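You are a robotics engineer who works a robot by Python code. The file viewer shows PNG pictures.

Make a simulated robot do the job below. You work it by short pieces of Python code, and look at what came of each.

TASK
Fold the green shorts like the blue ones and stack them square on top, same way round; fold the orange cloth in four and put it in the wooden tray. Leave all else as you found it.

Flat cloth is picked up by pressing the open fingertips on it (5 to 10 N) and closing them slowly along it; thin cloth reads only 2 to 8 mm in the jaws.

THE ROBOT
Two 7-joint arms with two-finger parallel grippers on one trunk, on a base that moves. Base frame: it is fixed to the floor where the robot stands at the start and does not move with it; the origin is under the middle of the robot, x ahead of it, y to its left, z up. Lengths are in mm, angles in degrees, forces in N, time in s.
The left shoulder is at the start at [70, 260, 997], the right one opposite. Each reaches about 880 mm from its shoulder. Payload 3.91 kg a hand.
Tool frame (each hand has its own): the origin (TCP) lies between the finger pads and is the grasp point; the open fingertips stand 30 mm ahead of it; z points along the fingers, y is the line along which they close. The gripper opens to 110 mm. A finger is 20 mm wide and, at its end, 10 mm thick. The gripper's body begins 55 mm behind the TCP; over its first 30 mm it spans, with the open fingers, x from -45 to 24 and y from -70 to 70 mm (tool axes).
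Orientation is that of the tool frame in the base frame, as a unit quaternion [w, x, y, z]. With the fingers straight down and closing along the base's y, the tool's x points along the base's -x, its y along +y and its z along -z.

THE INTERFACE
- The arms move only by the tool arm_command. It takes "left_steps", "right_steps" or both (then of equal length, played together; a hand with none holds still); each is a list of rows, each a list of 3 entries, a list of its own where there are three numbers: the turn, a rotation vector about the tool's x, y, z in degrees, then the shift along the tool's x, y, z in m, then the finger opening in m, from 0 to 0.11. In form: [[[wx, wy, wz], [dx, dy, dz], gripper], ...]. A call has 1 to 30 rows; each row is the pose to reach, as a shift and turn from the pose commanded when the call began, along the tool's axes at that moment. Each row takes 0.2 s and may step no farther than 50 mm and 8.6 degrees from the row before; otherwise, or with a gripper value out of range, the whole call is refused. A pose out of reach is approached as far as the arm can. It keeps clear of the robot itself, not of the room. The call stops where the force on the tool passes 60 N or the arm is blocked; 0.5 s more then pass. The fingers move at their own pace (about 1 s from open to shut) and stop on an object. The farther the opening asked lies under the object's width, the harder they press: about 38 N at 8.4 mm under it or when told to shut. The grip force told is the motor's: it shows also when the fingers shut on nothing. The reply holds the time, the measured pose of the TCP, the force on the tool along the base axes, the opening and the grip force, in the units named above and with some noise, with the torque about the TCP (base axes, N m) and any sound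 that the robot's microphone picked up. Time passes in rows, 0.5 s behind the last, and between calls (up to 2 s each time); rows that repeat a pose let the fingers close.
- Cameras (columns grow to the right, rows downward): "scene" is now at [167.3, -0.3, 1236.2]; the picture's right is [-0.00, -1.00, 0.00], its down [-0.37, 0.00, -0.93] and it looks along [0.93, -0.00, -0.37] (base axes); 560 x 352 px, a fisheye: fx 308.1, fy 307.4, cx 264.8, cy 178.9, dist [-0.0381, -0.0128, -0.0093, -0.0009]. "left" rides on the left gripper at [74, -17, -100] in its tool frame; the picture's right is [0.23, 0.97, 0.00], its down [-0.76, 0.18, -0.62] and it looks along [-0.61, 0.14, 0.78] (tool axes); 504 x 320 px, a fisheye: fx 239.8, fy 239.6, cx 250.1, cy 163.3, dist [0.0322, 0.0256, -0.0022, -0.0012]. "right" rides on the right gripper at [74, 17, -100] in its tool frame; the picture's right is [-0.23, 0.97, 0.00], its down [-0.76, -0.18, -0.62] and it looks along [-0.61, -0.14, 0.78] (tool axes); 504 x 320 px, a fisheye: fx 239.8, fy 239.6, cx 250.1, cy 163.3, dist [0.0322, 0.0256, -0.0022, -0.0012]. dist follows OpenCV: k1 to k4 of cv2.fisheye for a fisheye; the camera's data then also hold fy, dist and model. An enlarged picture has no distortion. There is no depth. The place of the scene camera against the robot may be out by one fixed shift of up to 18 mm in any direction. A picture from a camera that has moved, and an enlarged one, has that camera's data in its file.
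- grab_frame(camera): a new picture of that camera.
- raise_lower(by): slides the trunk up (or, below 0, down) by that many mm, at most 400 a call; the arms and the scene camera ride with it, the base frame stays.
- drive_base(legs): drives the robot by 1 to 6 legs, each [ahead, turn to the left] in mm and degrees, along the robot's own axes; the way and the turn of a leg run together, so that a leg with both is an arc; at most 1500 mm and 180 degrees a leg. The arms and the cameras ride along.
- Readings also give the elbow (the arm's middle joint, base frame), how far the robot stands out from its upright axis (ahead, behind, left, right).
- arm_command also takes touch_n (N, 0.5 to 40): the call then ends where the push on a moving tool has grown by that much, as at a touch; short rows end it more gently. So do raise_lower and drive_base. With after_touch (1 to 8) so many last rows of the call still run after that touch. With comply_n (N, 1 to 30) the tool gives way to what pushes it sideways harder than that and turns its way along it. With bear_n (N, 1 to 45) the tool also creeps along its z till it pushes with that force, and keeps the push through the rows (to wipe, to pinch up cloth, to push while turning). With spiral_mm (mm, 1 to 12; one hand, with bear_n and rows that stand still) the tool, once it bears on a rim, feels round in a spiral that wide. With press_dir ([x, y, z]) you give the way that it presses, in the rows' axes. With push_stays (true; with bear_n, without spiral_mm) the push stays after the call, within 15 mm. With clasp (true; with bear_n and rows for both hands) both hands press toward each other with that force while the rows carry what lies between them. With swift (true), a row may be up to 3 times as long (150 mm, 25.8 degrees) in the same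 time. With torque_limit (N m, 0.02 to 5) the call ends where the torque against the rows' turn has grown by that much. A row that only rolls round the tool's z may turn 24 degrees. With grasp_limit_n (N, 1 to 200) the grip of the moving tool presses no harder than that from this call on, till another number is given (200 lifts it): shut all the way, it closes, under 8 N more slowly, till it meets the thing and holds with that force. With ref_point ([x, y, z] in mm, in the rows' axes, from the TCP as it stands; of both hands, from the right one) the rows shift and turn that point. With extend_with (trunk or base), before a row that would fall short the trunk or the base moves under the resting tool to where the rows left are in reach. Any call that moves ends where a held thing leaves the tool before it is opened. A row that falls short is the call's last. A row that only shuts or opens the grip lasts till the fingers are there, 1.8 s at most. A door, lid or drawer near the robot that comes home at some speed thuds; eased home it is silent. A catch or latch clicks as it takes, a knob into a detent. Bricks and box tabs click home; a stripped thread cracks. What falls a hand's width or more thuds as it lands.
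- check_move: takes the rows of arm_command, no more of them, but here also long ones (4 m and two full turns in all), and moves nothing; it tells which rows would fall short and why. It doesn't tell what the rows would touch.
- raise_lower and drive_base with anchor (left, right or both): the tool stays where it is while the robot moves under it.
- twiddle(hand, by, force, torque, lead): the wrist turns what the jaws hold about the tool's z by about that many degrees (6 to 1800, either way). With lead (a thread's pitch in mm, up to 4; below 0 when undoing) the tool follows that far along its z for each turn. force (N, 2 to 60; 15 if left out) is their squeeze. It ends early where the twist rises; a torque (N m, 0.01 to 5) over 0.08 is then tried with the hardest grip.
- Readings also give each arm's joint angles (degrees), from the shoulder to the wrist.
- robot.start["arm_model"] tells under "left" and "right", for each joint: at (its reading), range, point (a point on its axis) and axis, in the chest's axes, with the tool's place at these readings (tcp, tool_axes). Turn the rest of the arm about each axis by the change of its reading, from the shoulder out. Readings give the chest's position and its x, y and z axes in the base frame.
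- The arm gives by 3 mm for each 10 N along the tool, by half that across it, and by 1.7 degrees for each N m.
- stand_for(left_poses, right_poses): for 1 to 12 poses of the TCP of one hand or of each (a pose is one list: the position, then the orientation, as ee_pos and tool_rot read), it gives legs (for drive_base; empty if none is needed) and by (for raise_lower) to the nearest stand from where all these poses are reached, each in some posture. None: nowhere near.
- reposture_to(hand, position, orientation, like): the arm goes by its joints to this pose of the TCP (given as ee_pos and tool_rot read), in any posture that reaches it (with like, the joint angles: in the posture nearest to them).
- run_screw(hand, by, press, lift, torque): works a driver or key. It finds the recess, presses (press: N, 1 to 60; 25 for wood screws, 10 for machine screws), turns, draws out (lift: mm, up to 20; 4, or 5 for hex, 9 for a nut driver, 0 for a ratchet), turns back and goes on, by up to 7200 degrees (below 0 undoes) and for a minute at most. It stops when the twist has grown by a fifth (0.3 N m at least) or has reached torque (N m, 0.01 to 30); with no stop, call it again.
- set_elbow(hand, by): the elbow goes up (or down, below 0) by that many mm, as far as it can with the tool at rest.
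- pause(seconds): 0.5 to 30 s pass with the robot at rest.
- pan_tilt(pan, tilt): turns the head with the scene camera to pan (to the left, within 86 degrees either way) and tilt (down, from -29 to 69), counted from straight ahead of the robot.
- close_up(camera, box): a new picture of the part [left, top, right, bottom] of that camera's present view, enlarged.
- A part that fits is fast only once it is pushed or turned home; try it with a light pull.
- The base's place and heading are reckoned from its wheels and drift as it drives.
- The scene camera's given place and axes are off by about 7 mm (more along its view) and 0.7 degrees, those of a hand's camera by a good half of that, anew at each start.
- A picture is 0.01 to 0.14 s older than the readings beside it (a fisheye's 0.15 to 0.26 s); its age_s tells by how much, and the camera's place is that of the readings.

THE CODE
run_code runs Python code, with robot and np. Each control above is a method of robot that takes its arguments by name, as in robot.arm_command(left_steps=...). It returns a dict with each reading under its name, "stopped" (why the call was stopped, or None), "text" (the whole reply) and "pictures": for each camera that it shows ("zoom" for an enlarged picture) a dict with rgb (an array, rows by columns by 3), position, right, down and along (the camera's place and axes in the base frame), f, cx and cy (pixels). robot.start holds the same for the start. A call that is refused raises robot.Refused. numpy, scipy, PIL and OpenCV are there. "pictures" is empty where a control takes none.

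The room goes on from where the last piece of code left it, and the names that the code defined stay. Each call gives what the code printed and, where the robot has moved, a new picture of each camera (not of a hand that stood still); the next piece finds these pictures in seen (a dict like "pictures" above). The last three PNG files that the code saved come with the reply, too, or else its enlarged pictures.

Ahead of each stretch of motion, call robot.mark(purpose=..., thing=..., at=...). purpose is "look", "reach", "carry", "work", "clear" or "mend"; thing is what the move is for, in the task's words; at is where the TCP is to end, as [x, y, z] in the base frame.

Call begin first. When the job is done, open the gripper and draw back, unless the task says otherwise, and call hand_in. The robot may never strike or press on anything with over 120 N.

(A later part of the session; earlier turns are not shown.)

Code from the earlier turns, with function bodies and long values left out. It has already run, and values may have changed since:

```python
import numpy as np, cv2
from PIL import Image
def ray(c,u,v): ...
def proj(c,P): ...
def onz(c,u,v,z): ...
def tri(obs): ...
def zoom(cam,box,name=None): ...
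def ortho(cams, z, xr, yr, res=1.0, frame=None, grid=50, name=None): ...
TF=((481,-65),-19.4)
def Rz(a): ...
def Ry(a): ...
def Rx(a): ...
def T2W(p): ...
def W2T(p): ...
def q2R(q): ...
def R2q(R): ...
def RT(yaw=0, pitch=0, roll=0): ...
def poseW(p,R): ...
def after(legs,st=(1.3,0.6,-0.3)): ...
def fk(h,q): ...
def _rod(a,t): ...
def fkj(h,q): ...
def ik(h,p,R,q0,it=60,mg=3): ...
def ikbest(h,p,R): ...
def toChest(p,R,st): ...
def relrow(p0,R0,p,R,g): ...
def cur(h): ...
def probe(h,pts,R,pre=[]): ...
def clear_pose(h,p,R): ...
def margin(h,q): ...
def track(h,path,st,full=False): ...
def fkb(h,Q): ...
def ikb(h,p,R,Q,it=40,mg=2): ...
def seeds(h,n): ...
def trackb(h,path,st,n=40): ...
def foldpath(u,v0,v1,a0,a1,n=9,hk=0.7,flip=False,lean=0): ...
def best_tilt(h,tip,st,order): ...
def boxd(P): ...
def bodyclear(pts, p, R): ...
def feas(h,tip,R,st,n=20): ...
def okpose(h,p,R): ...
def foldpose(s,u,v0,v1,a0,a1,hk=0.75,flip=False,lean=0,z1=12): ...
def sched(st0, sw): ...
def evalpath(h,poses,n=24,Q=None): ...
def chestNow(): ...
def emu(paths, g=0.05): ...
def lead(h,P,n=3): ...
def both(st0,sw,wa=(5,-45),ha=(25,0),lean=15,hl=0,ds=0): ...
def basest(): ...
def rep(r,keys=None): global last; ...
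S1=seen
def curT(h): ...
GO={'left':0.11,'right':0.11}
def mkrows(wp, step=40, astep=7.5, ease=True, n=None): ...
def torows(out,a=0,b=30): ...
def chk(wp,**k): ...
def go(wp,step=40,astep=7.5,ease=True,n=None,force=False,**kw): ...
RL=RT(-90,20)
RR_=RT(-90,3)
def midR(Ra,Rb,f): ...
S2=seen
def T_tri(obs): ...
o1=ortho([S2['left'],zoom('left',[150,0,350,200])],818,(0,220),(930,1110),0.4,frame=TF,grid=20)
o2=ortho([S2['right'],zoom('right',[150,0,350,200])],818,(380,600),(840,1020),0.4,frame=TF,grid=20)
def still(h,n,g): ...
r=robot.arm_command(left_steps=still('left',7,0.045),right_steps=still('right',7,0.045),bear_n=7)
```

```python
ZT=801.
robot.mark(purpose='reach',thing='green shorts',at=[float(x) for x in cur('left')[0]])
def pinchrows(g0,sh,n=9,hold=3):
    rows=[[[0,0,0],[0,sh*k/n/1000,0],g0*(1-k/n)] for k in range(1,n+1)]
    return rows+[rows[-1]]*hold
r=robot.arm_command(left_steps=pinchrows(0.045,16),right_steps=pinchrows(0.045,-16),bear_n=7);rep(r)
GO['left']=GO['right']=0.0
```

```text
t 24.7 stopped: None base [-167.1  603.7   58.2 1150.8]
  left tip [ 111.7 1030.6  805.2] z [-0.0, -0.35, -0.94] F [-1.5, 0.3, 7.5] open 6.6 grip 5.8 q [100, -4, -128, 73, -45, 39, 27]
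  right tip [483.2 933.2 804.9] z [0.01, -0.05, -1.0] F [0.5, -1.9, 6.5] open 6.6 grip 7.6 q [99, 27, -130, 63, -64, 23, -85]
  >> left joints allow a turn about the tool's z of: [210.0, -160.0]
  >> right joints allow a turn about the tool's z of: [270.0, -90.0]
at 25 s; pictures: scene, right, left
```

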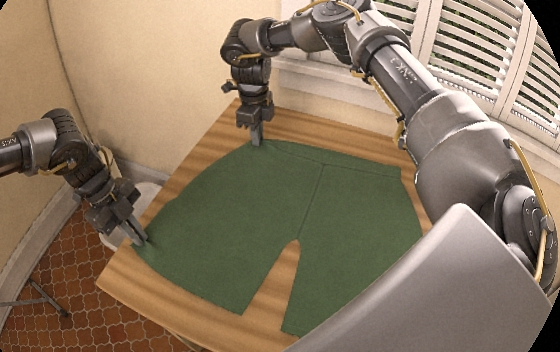

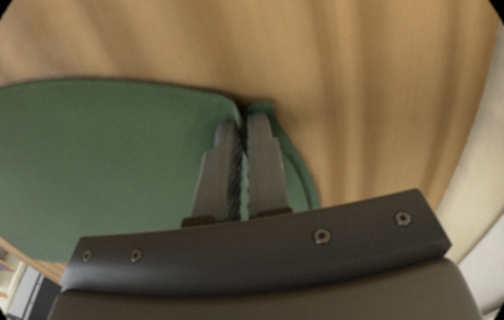

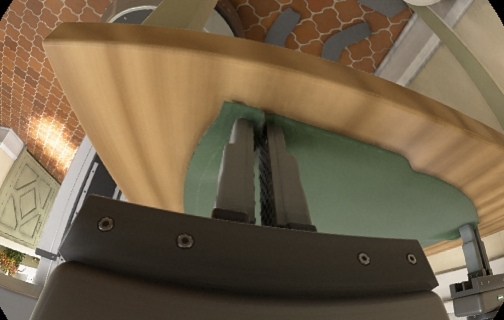

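```python
def top(name,xr=(-60,720),yr=(350,1150),res=0.9,z=805,cam='scene',nz=2,grid=50):
    c=robot.grab_frame(camera=cam)['pictures'][cam]
    zs=[]
    xs=np.linspace(*xr,nz+1);ys=np.linspace(*yr,nz+1);H,Wd=c['rgb'].shape[:2]
    for i in range(nz):
        for j in range(nz):
            P=np.array([T2W([x,y,z]) for x in np.linspace(xs[i],xs[i+1],3) for y in np.linspace(ys[j],ys[j+1],3)])
            uv=proj(c,P);a=np.clip(uv.min(0)-2,0,[Wd,H]);b=np.clip(uv.max(0)+2,0,[Wd,H])
            if (b-a).min()>12:
                try: zs.append(zoom(cam,[a[0],a[1],b[0],b[1]]))
                except Exception as e: print(e)
    zs.sort(key=lambda q:q['f'])
    return ortho([c]+zs,z,xr,yr,res,frame=TF,name=name,grid=grid)
o=top('a.png')
r=robot.grab_frame(camera='left');print(r['text'])
```

```text
taken
at 25 s; pictures: a.png
```

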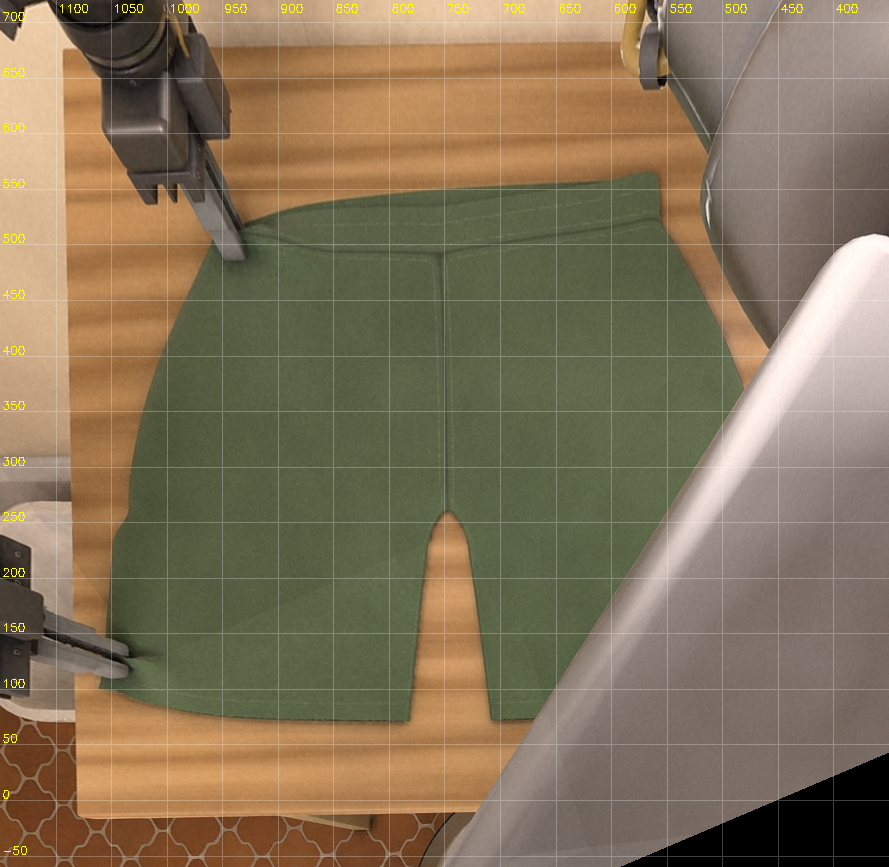

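```python
def Wpose(s): 
    p,R=foldpose(s,483+6*s,933,566,3,-45,hk=0.8,lean=12);return p,R
def Hpose(s):
    p,R=foldpose(s,112+9*s,1031,458,20,-5,hk=0.75);return p,R
def tipw(P,g=0.0): return (P[0]+30*P[1][:,2],P[1],g)
def trial(sw):
    sc=sched(basest(),sw)[1:]
    t=emu({'right':[toChest(*Wpose(s),st) for s,st in sc],'left':[toChest(*Hpose(s),st) for s,st in sc]},g=0)
    print(sw,np.round(sc[-1][1]),len(sc),'\n   ',' | '.join(x.split(' degrees')[0] for x in t.split('\n')))
trial([(0.35,-60,-25),(0.7,0,-35)])
trial([(0.35,-90,-22),(0.68,0,-38)])
trial([(0.45,-80,-60)])
trial([(0.4,-80,-60)])
trial([(0.45,-100,-58)])
```

```text
[(0.35, -60, -25), (0.7, 0, -35)] [-209.  561.   -2. 1151.] 16 
    left hand would fall short: row 9 (row 9: the arm would meet the robot's body; short by 34.0 mm and 1.0
[(0.35, -90, -22), (0.68, 0, -38)] [-228.  538.   -2. 1151.] 16 
    left hand would fall short: row 9 (row 9: the arm would meet the robot's body; short by 20.0 mm and 1.0
[(0.45, -80, -60)] [-235.  568.   -2. 1151.] 16 
    left hand would fall short: row 16 (row 16: the arm would meet the other arm; short by 4.0 mm and 0.0 | right hand would fall short: row 10, 11, 12, 16 (row 10: joint 2, 3 at its end (1 is at the shoulder); short by 127.0 mm and 10.0
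[(0.4, -80, -60)] [-235.  568.   -2. 1151.] 16 
    left hand would fall short: row 16 (row 16: the arm would meet the other arm; short by 6.0 mm and 0.0 | right hand would fall short: row 9, 10, 11, 12, 16 (row 9: joint 2, 3 at its end (1 is at the shoulder); short by 52.0 mm and 4.0
[(0.45, -100, -58)] [-251.  557.    0. 1151.] 16 
    left hand would fall short: row 16 (row 16: the arm would meet the other arm; short by 10.0 mm and 0.0 | right hand would fall short: row 9, 10, 11, 12, 16 (row 9: joint 2, 3 at its end (1 is at the shoulder); short by 17.0 mm and 1.0
at 25 s; pictures: scene
```

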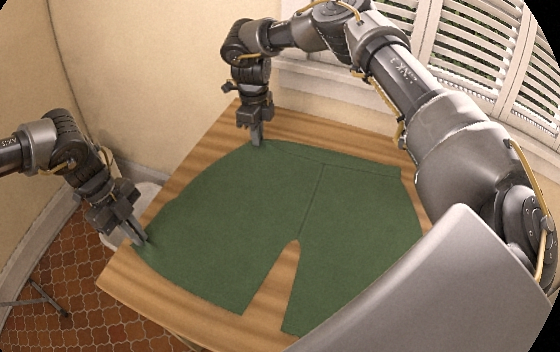

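```python
LEAN=12;DS=0;HA=-5
def Wpose(s): 
    s2=min(1,s+DS*np.sin(np.pi*s))
    return foldpose(s2,483+6*s,933,566,3,-45,hk=0.8,lean=LEAN)
def Hpose(s): return foldpose(s,112+9*s,1031,458,20,HA,hk=0.75)
trial([(0.35,-70,-28),(0.62,0,-32)])
trial([(0.38,-70,-32),(0.65,0,-27)])
LEAN=28;DS=0.07;HA=0
trial([(0.45,-70,-58)])
trial([(0.48,-70,-58)])
trial([(0.45,-90,-58)])
trial([(0.45,-50,-60)])
```

```text
[(0.35, -70, -28), (0.62, 0, -32)] [-217.  555.   -2. 1151.] 17 
    every row is in reach
[(0.38, -70, -32), (0.65, 0, -27)] [-218.  557.   -1. 1151.] 17 
    every row is in reach
[(0.45, -70, -58)] [-226.  571.    0. 1151.] 16 
    every row is in reach
[(0.48, -70, -58)] [-226.  571.    0. 1151.] 16 
    every row is in reach
[(0.45, -90, -58)] [-242.  562.    0. 1151.] 16 
    every row is in reach
[(0.45, -50, -60)] [-209.  581.   -2. 1151.] 16 
    left hand would fall short: row 10, 11 (row 10: joint 4 at its end (1 is at the shoulder); short by 49.0 mm and 8.0
at 25 s; pictures: scene
```

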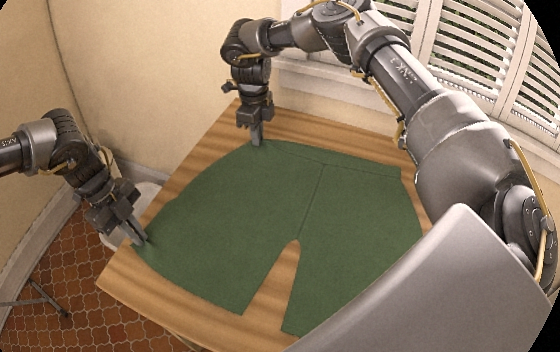

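```python
robot.mark(purpose='work',thing='green shorts',at=[float(x) for x in T2W(Hpose(1)[0])])
ss=np.linspace(0,0.46,7)[1:]
r=go({'left':[tipw(Hpose(s)) for s in ss],'right':[tipw(Wpose(s)) for s in ss]},step=25)
```

```text
t 28.6 stopped: None base [-167.1  603.7   58.3 1150.6]
  left tip [ 117.   780.2 1018.7] z [0.0, -0.18, -0.98] F [0.1, -0.2, -0.3] open 6.2 grip 5.2 q [126, -16, -95, 100, -56, 36, 69]
  right tip [485.8 732.7 951. ] z [0.43, 0.38, -0.82] F [-1.7, 0.3, -0.8] open 5.9 grip 4.7 q [132, 79, -125, 135, -78, -22, -75]
  >> left joints allow a turn about the tool's z of: [80.0, -110.0]
  >> right joints allow a turn about the tool's z of: [240.0, -90.0]
at 29 s; pictures: scene, right, left
```

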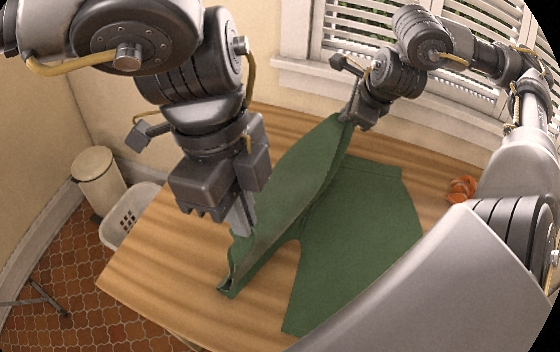

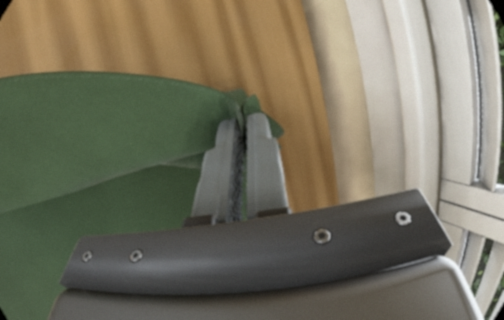

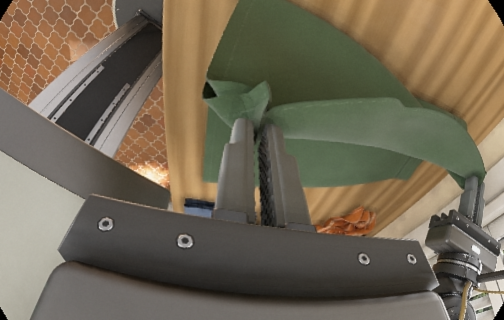

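```python
r=robot.drive_base(legs=[[-80,-58]],anchor='both');rep(r)
rep(robot.pan_tilt(pan=5,tilt=48))
```

```text
t 38.7 stopped: None base [-239.6  567.    -0.4 1150.5]
  left tip [ 116.1  776.9 1018.5] z [-0.0, -0.19, -0.98] F [0.0, -0.2, -0.3] open 6.2 grip 5.0 q [129, 45, -102, 142, -66, 28, 104]
  right tip [484.8 727.3 951.1] z [0.43, 0.38, -0.82] F [-0.9, 1.0, -1.1] open 5.9 grip 4.7 q [102, -20, -119, 37, -43, 18, -112]
t 40.5 stopped: None base [-239.6  567.    -0.4 1150.5]
  left tip [ 116.1  776.9 1018.5] z [-0.0, -0.19, -0.98] F [0.1, -0.5, -0.5] open 6.2 grip 5.4 q [129, 45, -102, 142, -66, 28, 104]
  right tip [485.1 727.2 951. ] z [0.43, 0.38, -0.82] F [-1.1, 1.1, -1.1] open 5.9 grip 4.2 q [102, -20, -119, 37, -43, 18, -112]
at 40 s; pictures: scene, right
```

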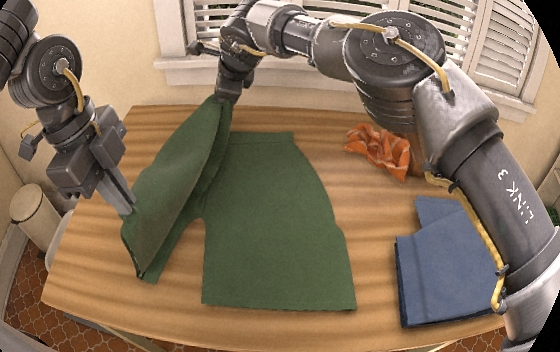

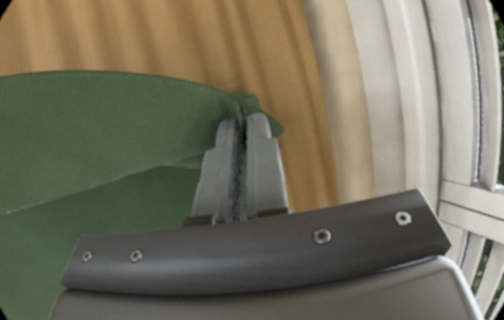

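```python
o=top('a.png',xr=(-60,720),yr=(0,1000),res=1.0,nz=3)
S3=seen
for h in ('left','right'):
    p,R=cur(h);print(h,proj(seen['scene'],p+30*R[:,2]))
zb=zoom('scene',[385,185,525,335],'b.png')
zl=zoom('scene',[90,170,210,300],'c.png')
```

```text
left [129.4 213.8]
right [218.6 101.6]
at 40 s; pictures: a.png, b.png, c.png
```

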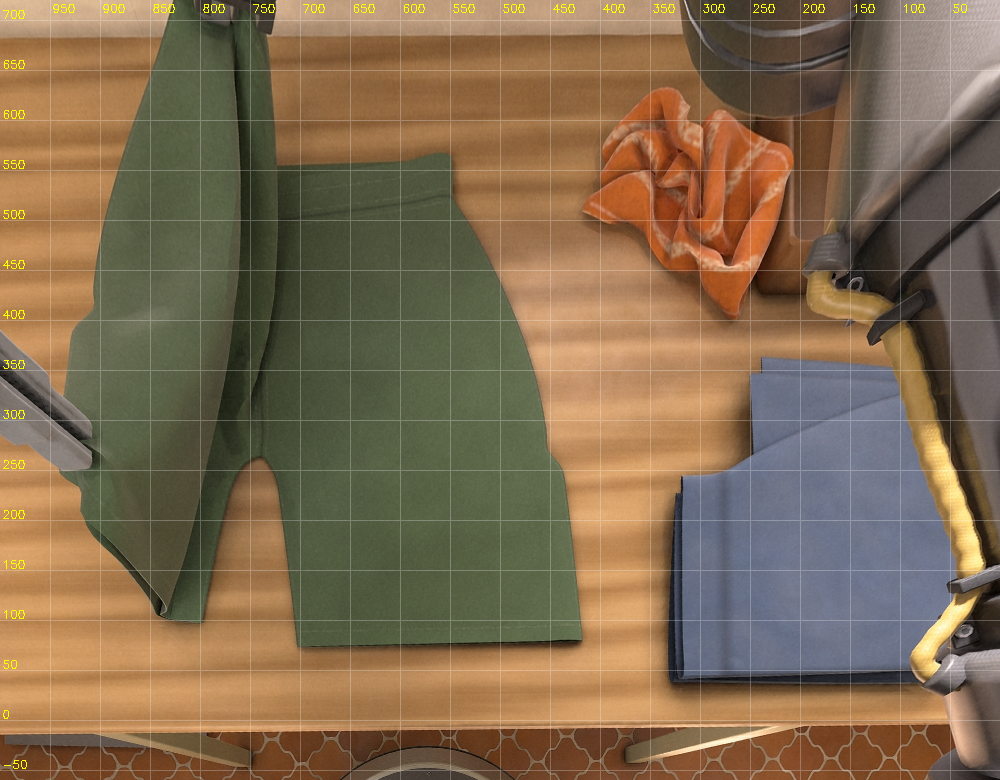

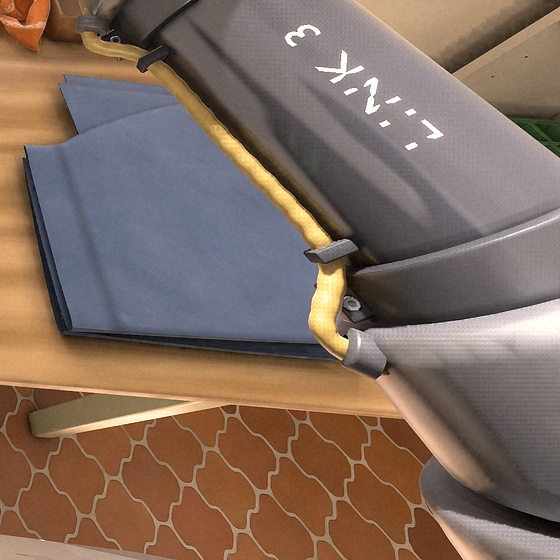

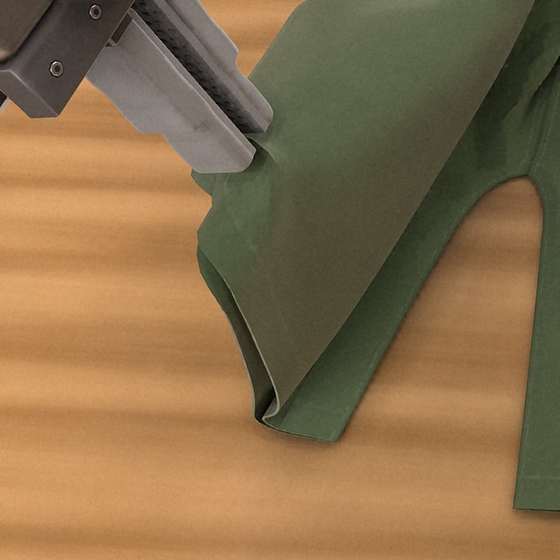

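```python
def Wpose(s): 
    s2=min(1,s+0.07*np.sin(np.pi*s))
    return foldpose(s2,484,925,577,3,-45,hk=0.8,lean=28,z1=22)
def Hpose(s): return foldpose(s,113,1031,458,20,HA,hk=0.75,z1=18)
ss=np.linspace(0.46,1,9)[1:]
for HA in (-15,-10,-5,0,5):
    wp={'left':[tipw(Hpose(s)) for s in ss],'right':[tipw(Wpose(s)) for s in ss]}
    N,t=chk(wp,step=25);print(HA,N,t[:200])
    if 'every row' in t:break
r=go(wp,step=25)
```

```text
-15 20 left hand would fall short: row 17, 18, 19, 20 (row 17: joint 2, 5 at its end (1 is at the shoulder); short by 13.0 mm and 1.0 degrees; no clear posture reaches the last pose from here; it does with t
-10 20 left hand would fall short: row 19, 20 (row 19: joint 2, 5 at its end (1 is at the shoulder); short by 22.0 mm and 1.0 degrees; no clear posture reaches the last pose from here; it does with the tool 
-5 20 every row is in reach
t 45.5 stopped: None base [-239.6  567.    -0.4 1150.3]
  left tip [113.4 457.3 823.3] z [-0.0, 0.09, -1.0] F [0.0, 0.2, 0.6] open 6.2 grip 5.3 q [102, -24, -110, 95, -69, 12, 118]
  right tip [483.2 576.9 826.2] z [0.0, 0.71, -0.71] F [-0.5, 0.3, 0.1] open 5.5 grip 4.3 q [83, -3, -128, 23, -15, 59, -107]
  >> left joints allow a turn about the tool's z of: [290.0, 0.0]
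  >> right joints allow a turn about the tool's z of: [0.0, -100.0]
at 46 s; pictures: scene, right, left
```

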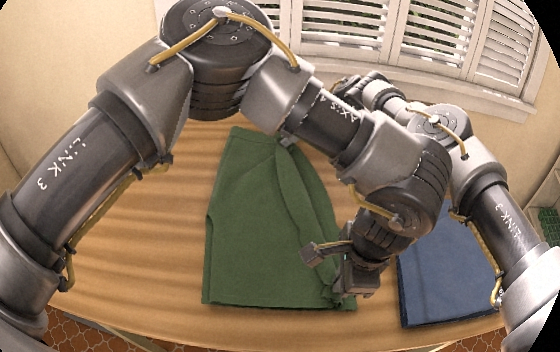

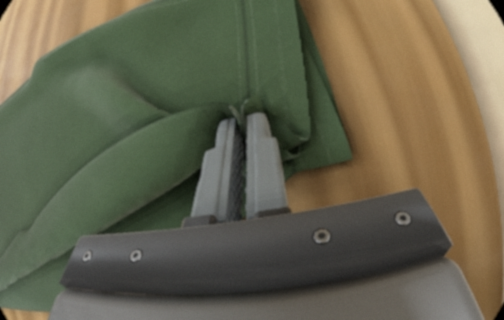

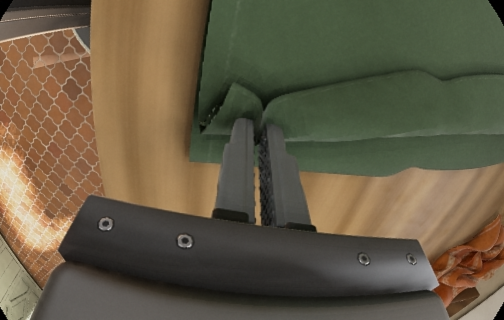

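```python
o=top('a.png',xr=(20,620),yr=(360,820),res=0.7,nz=2)
zb=zoom('scene',[190,115,380,320],'b.png')
zl=zoom('left',[160,20,504,220],'c.png')
```

```text
at 46 s; pictures: a.png, b.png, c.png
```

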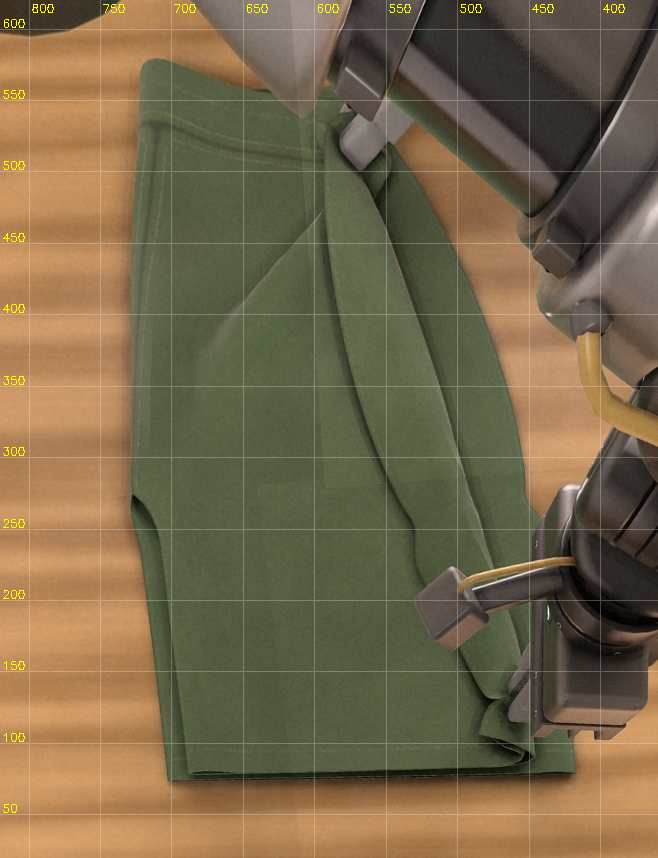

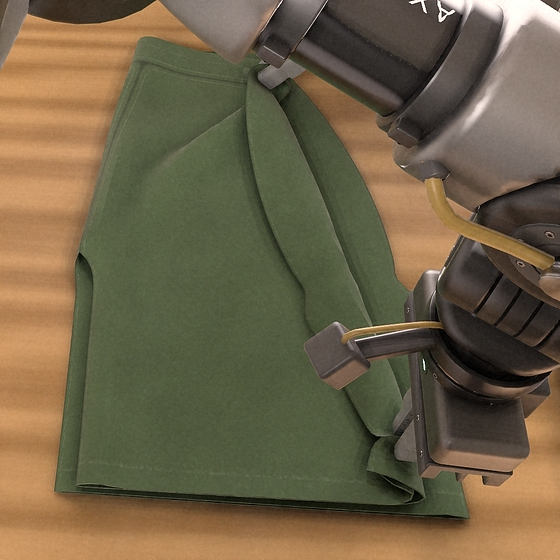

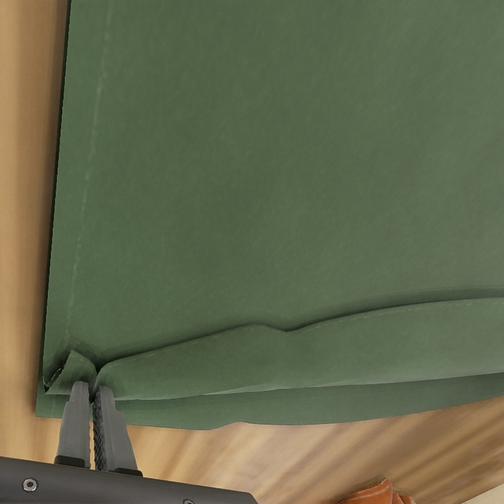

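```python
robot.mark(purpose='clear',thing='green shorts',at=[float(x) for x in T2W([100,520,960])])
RLe=RT(-90,-5);RRe=RT(-90,-45)
wp={'left':[((113,462,817),RLe,0.0),((98,462,817),RLe,0.04),((96,460,850),RT(-90,0),0.05),((70,560,950),RT(-90,10),0.05)],
    'right':[((484,582,822),RRe,0.0),((499,582,822),RRe,0.04),((500,545,845),RRe,0.05),((470,440,960),RT(-90,-30),0.05)]}
r=go({h:w[:2] for h,w in wp.items()},n=7,ease=False)
r=go({h:w[2:] for h,w in wp.items()},step=30)
o=top('a.png',xr=(20,620),yr=(360,820),res=0.7,nz=2)
```

```text
NOT RUN 7 right hand would fall short: row 5, 6, 7 (row 5: the arm is stretched; short by 5.0 mm and 0.0 degrees; the last pose is in reach with the trunk moved by -100.0 mm; with extend_with the robot looks for a place from which the rows are in reach)
NOT RUN 9 right hand would fall short: row 2 (row 2: the arm is stretched; short by 9.0 mm and 0.0 degrees; another posture of the arm reaches the last pose; with extend_with the robot looks for a place from which the rows are in reach)
at 46 s; pictures: scene, a.png
```

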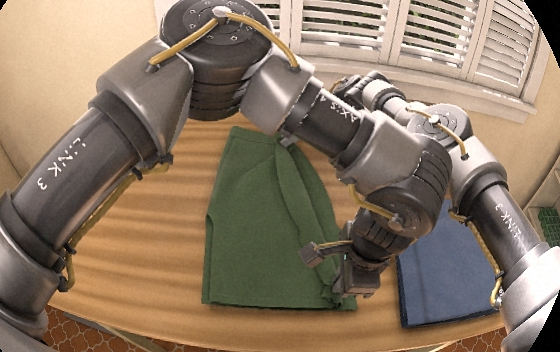

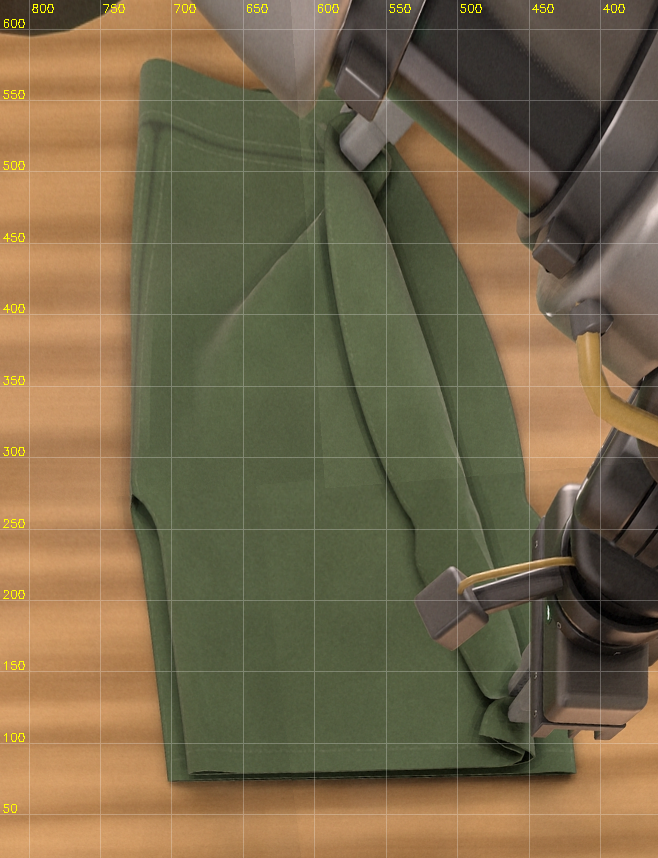

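```python
wp={'left':[((113,462,817),RLe,0.0),((98,462,817),RLe,0.04),((96,460,850),RT(-90,0),0.05),((70,580,950),RT(-90,10),0.05)],
    'right':[((483,579,823),RRe,0.0),((486,578,823),RRe,0.036),((484,542,848),RRe,0.05),((420,430,960),RT(-90,-30),0.05)]}
r=go({h:w[:2] for h,w in wp.items()},n=7,ease=False)
if r and not r['stopped']:
    r=go({h:w[2:] for h,w in wp.items()},step=30)
o=top('a.png',xr=(20,620),yr=(360,820),res=0.7,nz=2)
```

```text
t 48.0 stopped: None base [-239.6  567.    -0.4 1152.3]
  left tip [ 98.9 462.3 817.3] z [-0.0, 0.09, -1.0] F [-0.2, 0.0, 0.2] open 40.6 grip 0.1 q [101, -24, -110, 98, -69, 10, 121]
  right tip [486.  578.1 823. ] z [-0.0, 0.71, -0.71] F [-0.4, 1.0, -0.5] open 35.5 grip 0.1 q [81, -5, -134, 17, -2, 64, -96]
  >> left joints allow a turn about the tool's z of: [290.0, -30.0]
  >> right joints allow a turn about the tool's z of: [0.0, -90.0]
t 50.4 stopped: None base [-239.6  567.    -0.4 1149.7]
  left tip [ 69.9 581.2 949.1] z [-0.0, -0.18, -0.98] F [-0.2, -0.4, 0.5] open 50.3 grip 0.0 q [112, 6, -90, 139, -68, 8, 136]
  right tip [420.8 429.  959.3] z [0.0, 0.5, -0.87] F [-0.4, 0.6, -0.4] open 49.5 grip 0.0 q [113, 20, -131, 71, -33, 46, -109]
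  >> left joints allow a turn about the tool's z of: [300.0, -30.0]
  >> right joints allow a turn about the tool's z of: [310.0, -70.0]
at 50 s; pictures: scene, right, left, a.png
```

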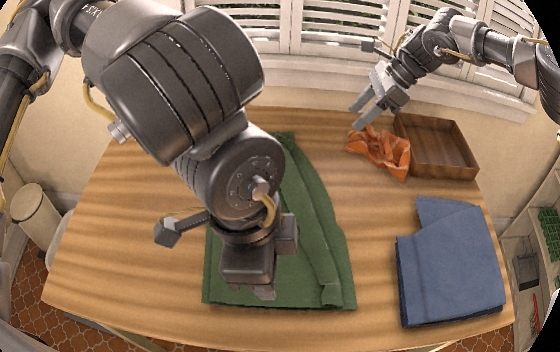

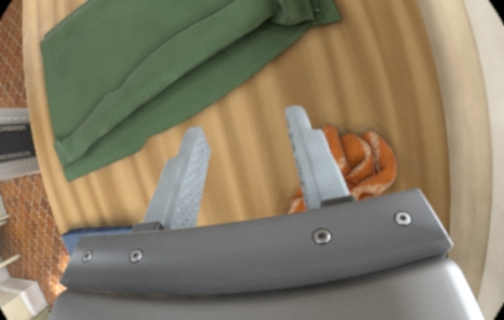

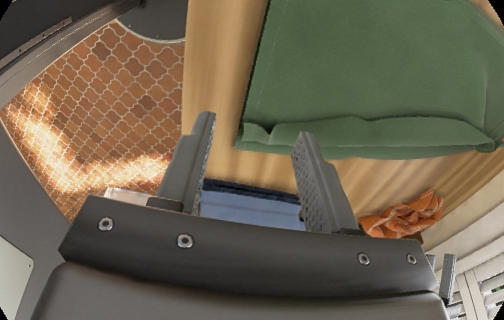

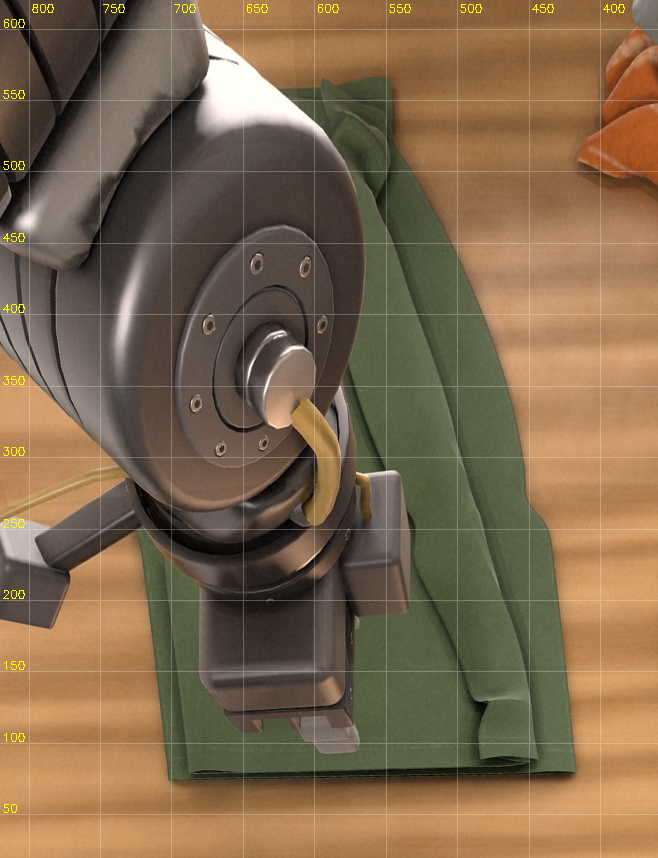

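```python
S4=seen
a=zoom('left',[220,60,380,200]);b=zoom('left',[360,60,504,200]);c_=zoom('right',[220,0,360,100]);d=zoom('right',[30,30,230,200])
Image.fromarray(np.hstack([a['rgb'],b['rgb']])).save('a.png')
Image.fromarray(np.hstack([c_['rgb'],d['rgb']])).save('b.png')
o1=ortho([S4['left'],zoom('left',[220,0,504,220]),a,b],810,(30,600),(380,700),0.7,frame=TF)
o2=ortho([S4['right'],c_,d],810,(30,600),(380,700),0.7,frame=TF)
Image.fromarray(np.hstack([o1,o2])).save('c.png')
```

```text
at 50 s; pictures: a.png, b.png, c.png
```

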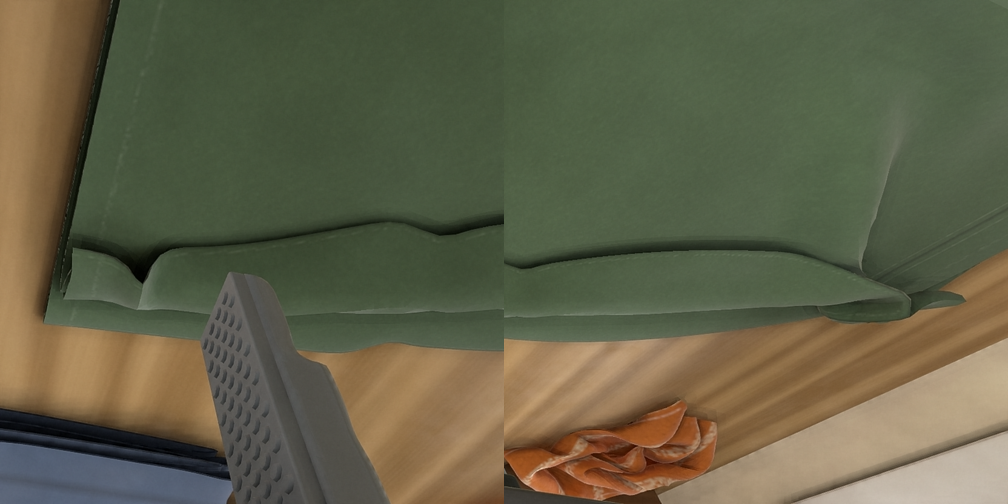

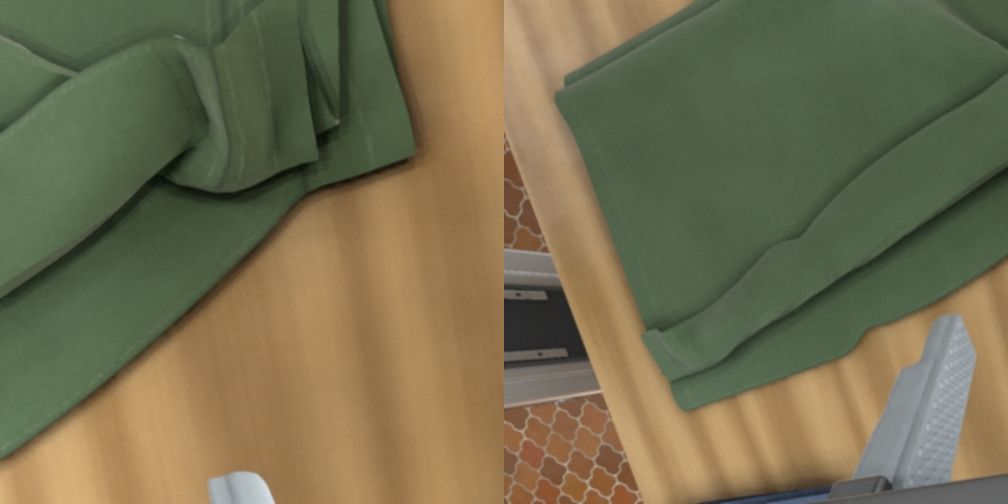

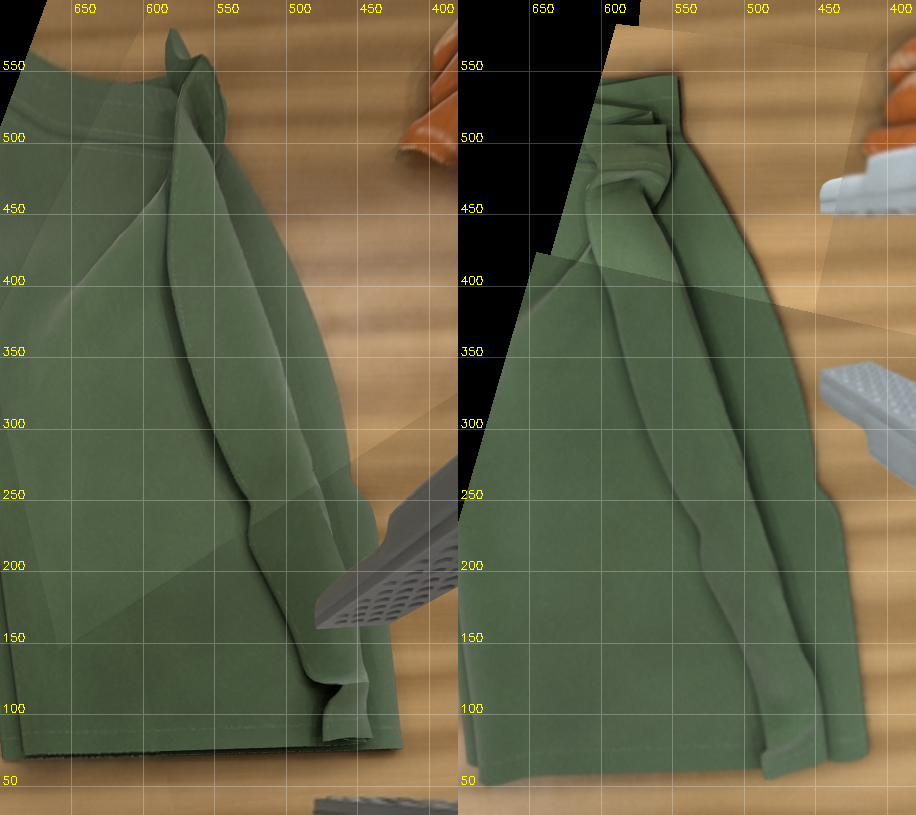

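```python
print('notch',T_tri([(a,437,233),(d,299,238)]))
print('flap hem corner',T_tri([(a,72,248),(d,139,335)]))
print('bottom hem corner',T_tri([(a,44,324),(d,183,410)]))
print('bottom waist corner',T_tri([(c_,414,156),(S3['scene'],293,132)]))
print('wrinkle',T_tri([(b,358,272),(c_,77,75)]))
print('pleat',T_tri([(b,408,300),(c_,180,38)]))
for nm,(cc,u,v) in dict(bh=(a,44,324),).items(): print(W2T(onz(cc,u,v,803)))
print(W2T(onz(d,183,410,803)),W2T(onz(c_,414,156,806)))
```

```text
notch (array([236.7, 528.5, 818.1]), array([2.3, 2.3]))
flap hem corner (array([ 78.7, 483.3, 824.6]), array([2., 2.]))
bottom hem corner (array([ 76.6, 414.5, 808.6]), array([1.7, 1.7]))
bottom waist corner (array([546.6, 547.5, 817.6]), array([4., 4.]))
wrinkle (array([431. , 592. , 837.1]), array([1.3, 1.3]))
pleat (array([466.8, 587.2, 848.2]), array([1.5, 1.5]))
[ 77.9 410.9 803. ]
[ 67.8 413.1 803. ] [548.5 548.3 806. ]
at 50 s; pictures: none, as the robot has not moved
```

```python
robot.mark(purpose='mend',thing='green shorts',at=[float(x) for x in T2W([190,410,842])])
YW=-75
wp={'left':[((150,545,860),RT(YW,10),0.105),((152,538,813),RT(YW,10),0.105)],
    'right':[((398,618,880),RT(YW,0),0.105),((400,620,812),RT(YW,0),0.105)]}
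wp2={'left':[((170,475,813),RT(YW,15),0.105),((190,400,815),RT(YW,24),0.105)],
    'right':[((418,555,812),RT(YW,5),0.105),((438,480,813),RT(YW,10),0.105)]}
print(chk({h:wp[h]+wp2[h] for h in wp}))
r=go(wp,step=30)
```

```text
(13, 'left hand would fall short: row 11 (row 11: the arm would meet the other arm; short by 26.0 mm and 3.0 degrees; another posture of the arm reaches the last pose; with extend_with the robot looks for a place from which the rows are in reach)\nright hand would fall short: row 7, 8, 9, 10, 11, 12 (row 7: joint 2, 3 at its end (1 is at the shoulder); short by 13.0 mm and 2.0 degrees; another posture of the arm reaches the last pose; with extend_with the robot looks for a place from which the rows are in reach)')
NOT RUN 12 right hand would fall short: row 9, 10, 11, 12 (row 9: joint 2, 3 at its end (1 is at the shoulder); short by 9.0 mm and 2.0 degrees; another posture of the arm reaches the last pose; with extend_with the robot looks for a place from which the rows are in reach)
at 50 s; pictures: scene
```

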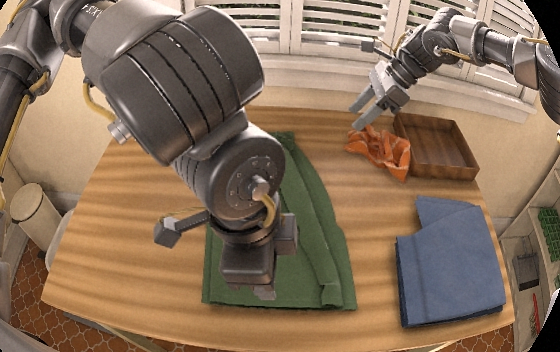

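```python
def mk(ar,al,ye=-75):
    wp={'left':[((146,545,860),RT(YW,al),0.105),((148,538,813),RT(YW,al),0.105)],
        'right':[((398,610,880),RT(ye,ar),0.105),((402,618,813),RT(ye,ar),0.105)]}
    wp2={'left':[((160,475,813),RT(YW,al+5),0.105),((172,405,815),RT(YW,al+12),0.105)],
        'right':[((420,555,812),RT(ye,ar+5),0.105),((440,480,813),RT(ye,ar+8),0.105)]}
    return wp,wp2
for ar,al in ((-5,12),(-10,12),(-15,15),(-10,20)):
    wp,wp2=mk(ar,al)
    N,t=chk({h:wp[h]+wp2[h] for h in wp},step=20);print(ar,al,N,' | '.join(x.split(' degrees')[0] for x in t.split('\n')))
```

```text
-5 12 23 every row is in reach
-10 12 23 every row is in reach
-15 15 23 every row is in reach
-10 20 23 every row is in reach
at 50 s; pictures: scene
```

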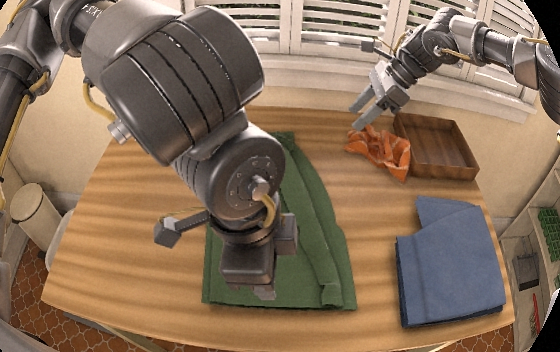

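```python
wp,wp2=mk(-5,12)
r=go(wp,step=25)
if r and not r['stopped']:
    Sa=robot.grab_frame(camera='left')['pictures']['left'];Sb=robot.grab_frame(camera='right')['pictures']['right']
    Image.fromarray(np.hstack([Sa['rgb'],Sb['rgb']])).save('a.png')
    r=go({h:w[:1] for h,w in wp2.items()},step=12,ease=False)
```

```text
t 53.8 stopped: None base [-239.6  567.    -0.4 1151.1]
  left tip [149.  537.9 813. ] z [0.06, -0.2, -0.98] F [-0.1, 0.0, 0.2] open 105.3 grip 0.1 q [93, 2, -105, 117, -66, -11, 128]
  right tip [400.4 619.2 813.3] z [-0.02, 0.09, -1.0] F [-0.6, 0.3, -0.5] open 107.6 grip 0.0 q [96, -23, -148, 37, -41, 51, -114]
  >> left joints allow a turn about the tool's z of: [300.0, -40.0]
  >> right joints allow a turn about the tool's z of: [280.0, -50.0]
t 55.5 stopped: stopped in row 6 (left hand): the arm was blocked (arm near the other arm); the commanded pose is now the measured one base [-239.6  567.    -0.4 1150.8]
  left tip [157.6 487.9 813. ] z [0.07, -0.26, -0.96] F [0.3, 0.1, 0.4] open 105.3 grip 0.0 q [93, -2, -104, 110, -62, -12, 125]
  right tip [416.9 569.  812.9] z [-0.01, 0.02, -1.0] F [-0.6, 0.5, -0.7] open 104.5 grip 0.0 q [93, -22, -146, 29, -54, 50, -129]
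  >> left joints allow a turn about the tool's z of: [40.0, -50.0]
  >> right joints allow a turn about the tool's z of: [0.0, -40.0]
  >> stops so far: 1
  >> stopped in row 6 (left hand): the arm was blocked (arm near the other arm); the commanded pose is now the measured one
at 56 s; pictures: scene, right, left, a.png
```

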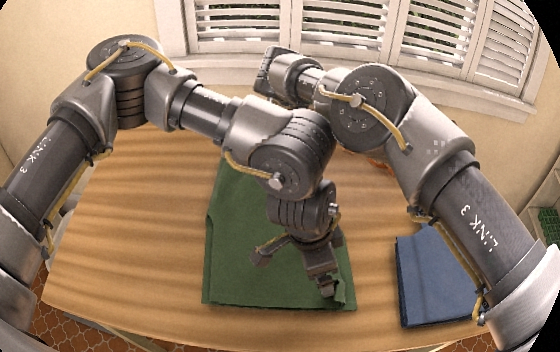

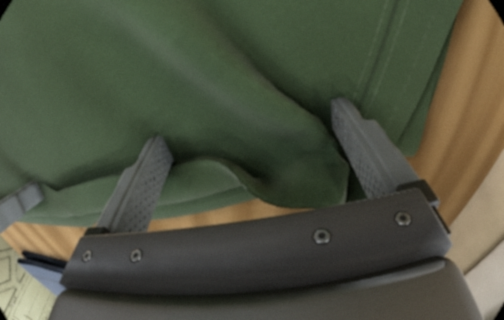

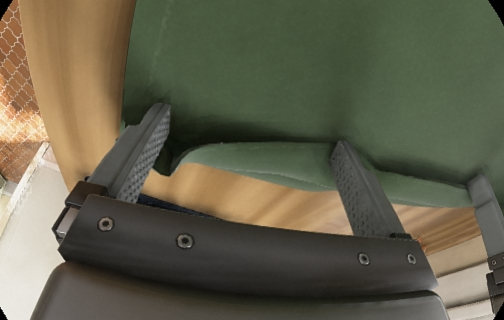

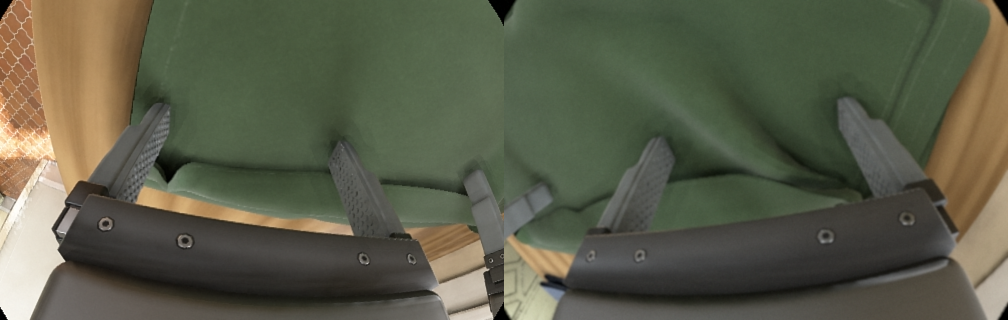

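```python
r=go({'right':[((440,485,813),RT(YW,3),0.105),((445,455,830),RT(YW,3),0.105),((420,330,960),RT(YW,0),0.08)]},step=15)
if r and not r['stopped']:
    r=go({'left':[((172,410,815),RT(YW,24),0.105),((174,395,835),RT(YW,26),0.105)]},step=12)
```

```text
t 61.4 stopped: None base [-239.6  567.    -0.4 1150.7]
  left tip [157.5 487.1 812.9] z [0.07, -0.26, -0.96] F [0.0, -0.1, 0.3] open 105.3 grip 0.0 q [93, -2, -104, 110, -62, -12, 125]
  right tip [419.4 328.8 960. ] z [0.01, -0.01, -1.0] F [-0.6, 0.4, -0.4] open 79.6 grip 0.0 q [116, 10, -136, 62, -65, 40, -144]
  >> right joints allow a turn about the tool's z of: [330.0, -30.0]
  >> stops so far: 1
t 64.0 stopped: None base [-239.6  567.    -0.4 1151.1]
  left tip [173.6 395.3 834.8] z [0.11, -0.43, -0.9] F [0.3, -0.2, 0.3] open 105.3 grip 0.0 q [91, -8, -101, 101, -56, -15, 120]
  right tip [420.  329.1 959.7] z [0.0, 0.0, -1.0] F [-0.6, 0.8, -0.6] open 79.6 grip 0.1 q [116, 11, -136, 62, -64, 40, -145]
  >> left joints allow a turn about the tool's z of: [230.0, -60.0]
  >> stops so far: 1
at 64 s; pictures: scene, right, left
```

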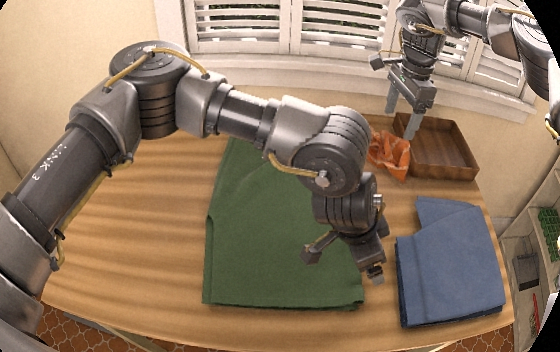

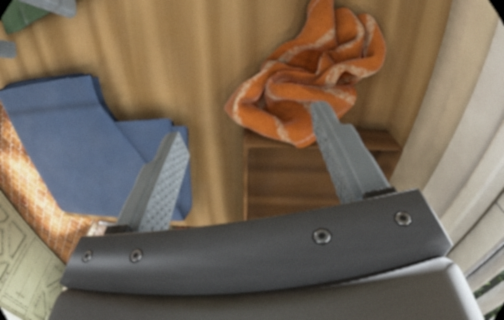

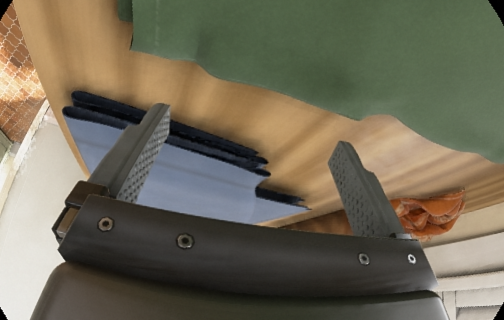

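```python
S5=seen
zBl=zoom('left',[50,60,330,240],'b.png')
zBr=zoom('right',[0,50,210,240],'c.png')
robot.mark(purpose='reach',thing='green shorts',at=[float(x) for x in T2W([280,800,960])])
r=go({'left':[((185,430,890),RT(-80,22),0.09),((240,650,950),RT(-90,10),0.07),((280,830,950),RT(-90,5),0.06)]},step=40)
o=top('a.png',xr=(-20,680),yr=(0,820),res=0.8,nz=3,z=810)
```

```text
t 67.7 stopped: None base [-239.6  567.    -0.4 1150.2]
  left tip [279.8 829.9 951.1] z [0.01, -0.08, -1.0] F [0.0, -0.2, 0.6] open 60.5 grip 0.1 q [119, 37, -118, 107, -70, 21, 68]
  right tip [420.1 329.7 960.4] z [0.0, 0.0, -1.0] F [-0.6, 0.2, -0.2] open 79.6 grip 0.1 q [116, 10, -136, 62, -64, 40, -145]
  >> left joints allow a turn about the tool's z of: [240.0, -100.0]
  >> stops so far: 1
at 68 s; pictures: scene, left, b.png, c.png, a.png
```

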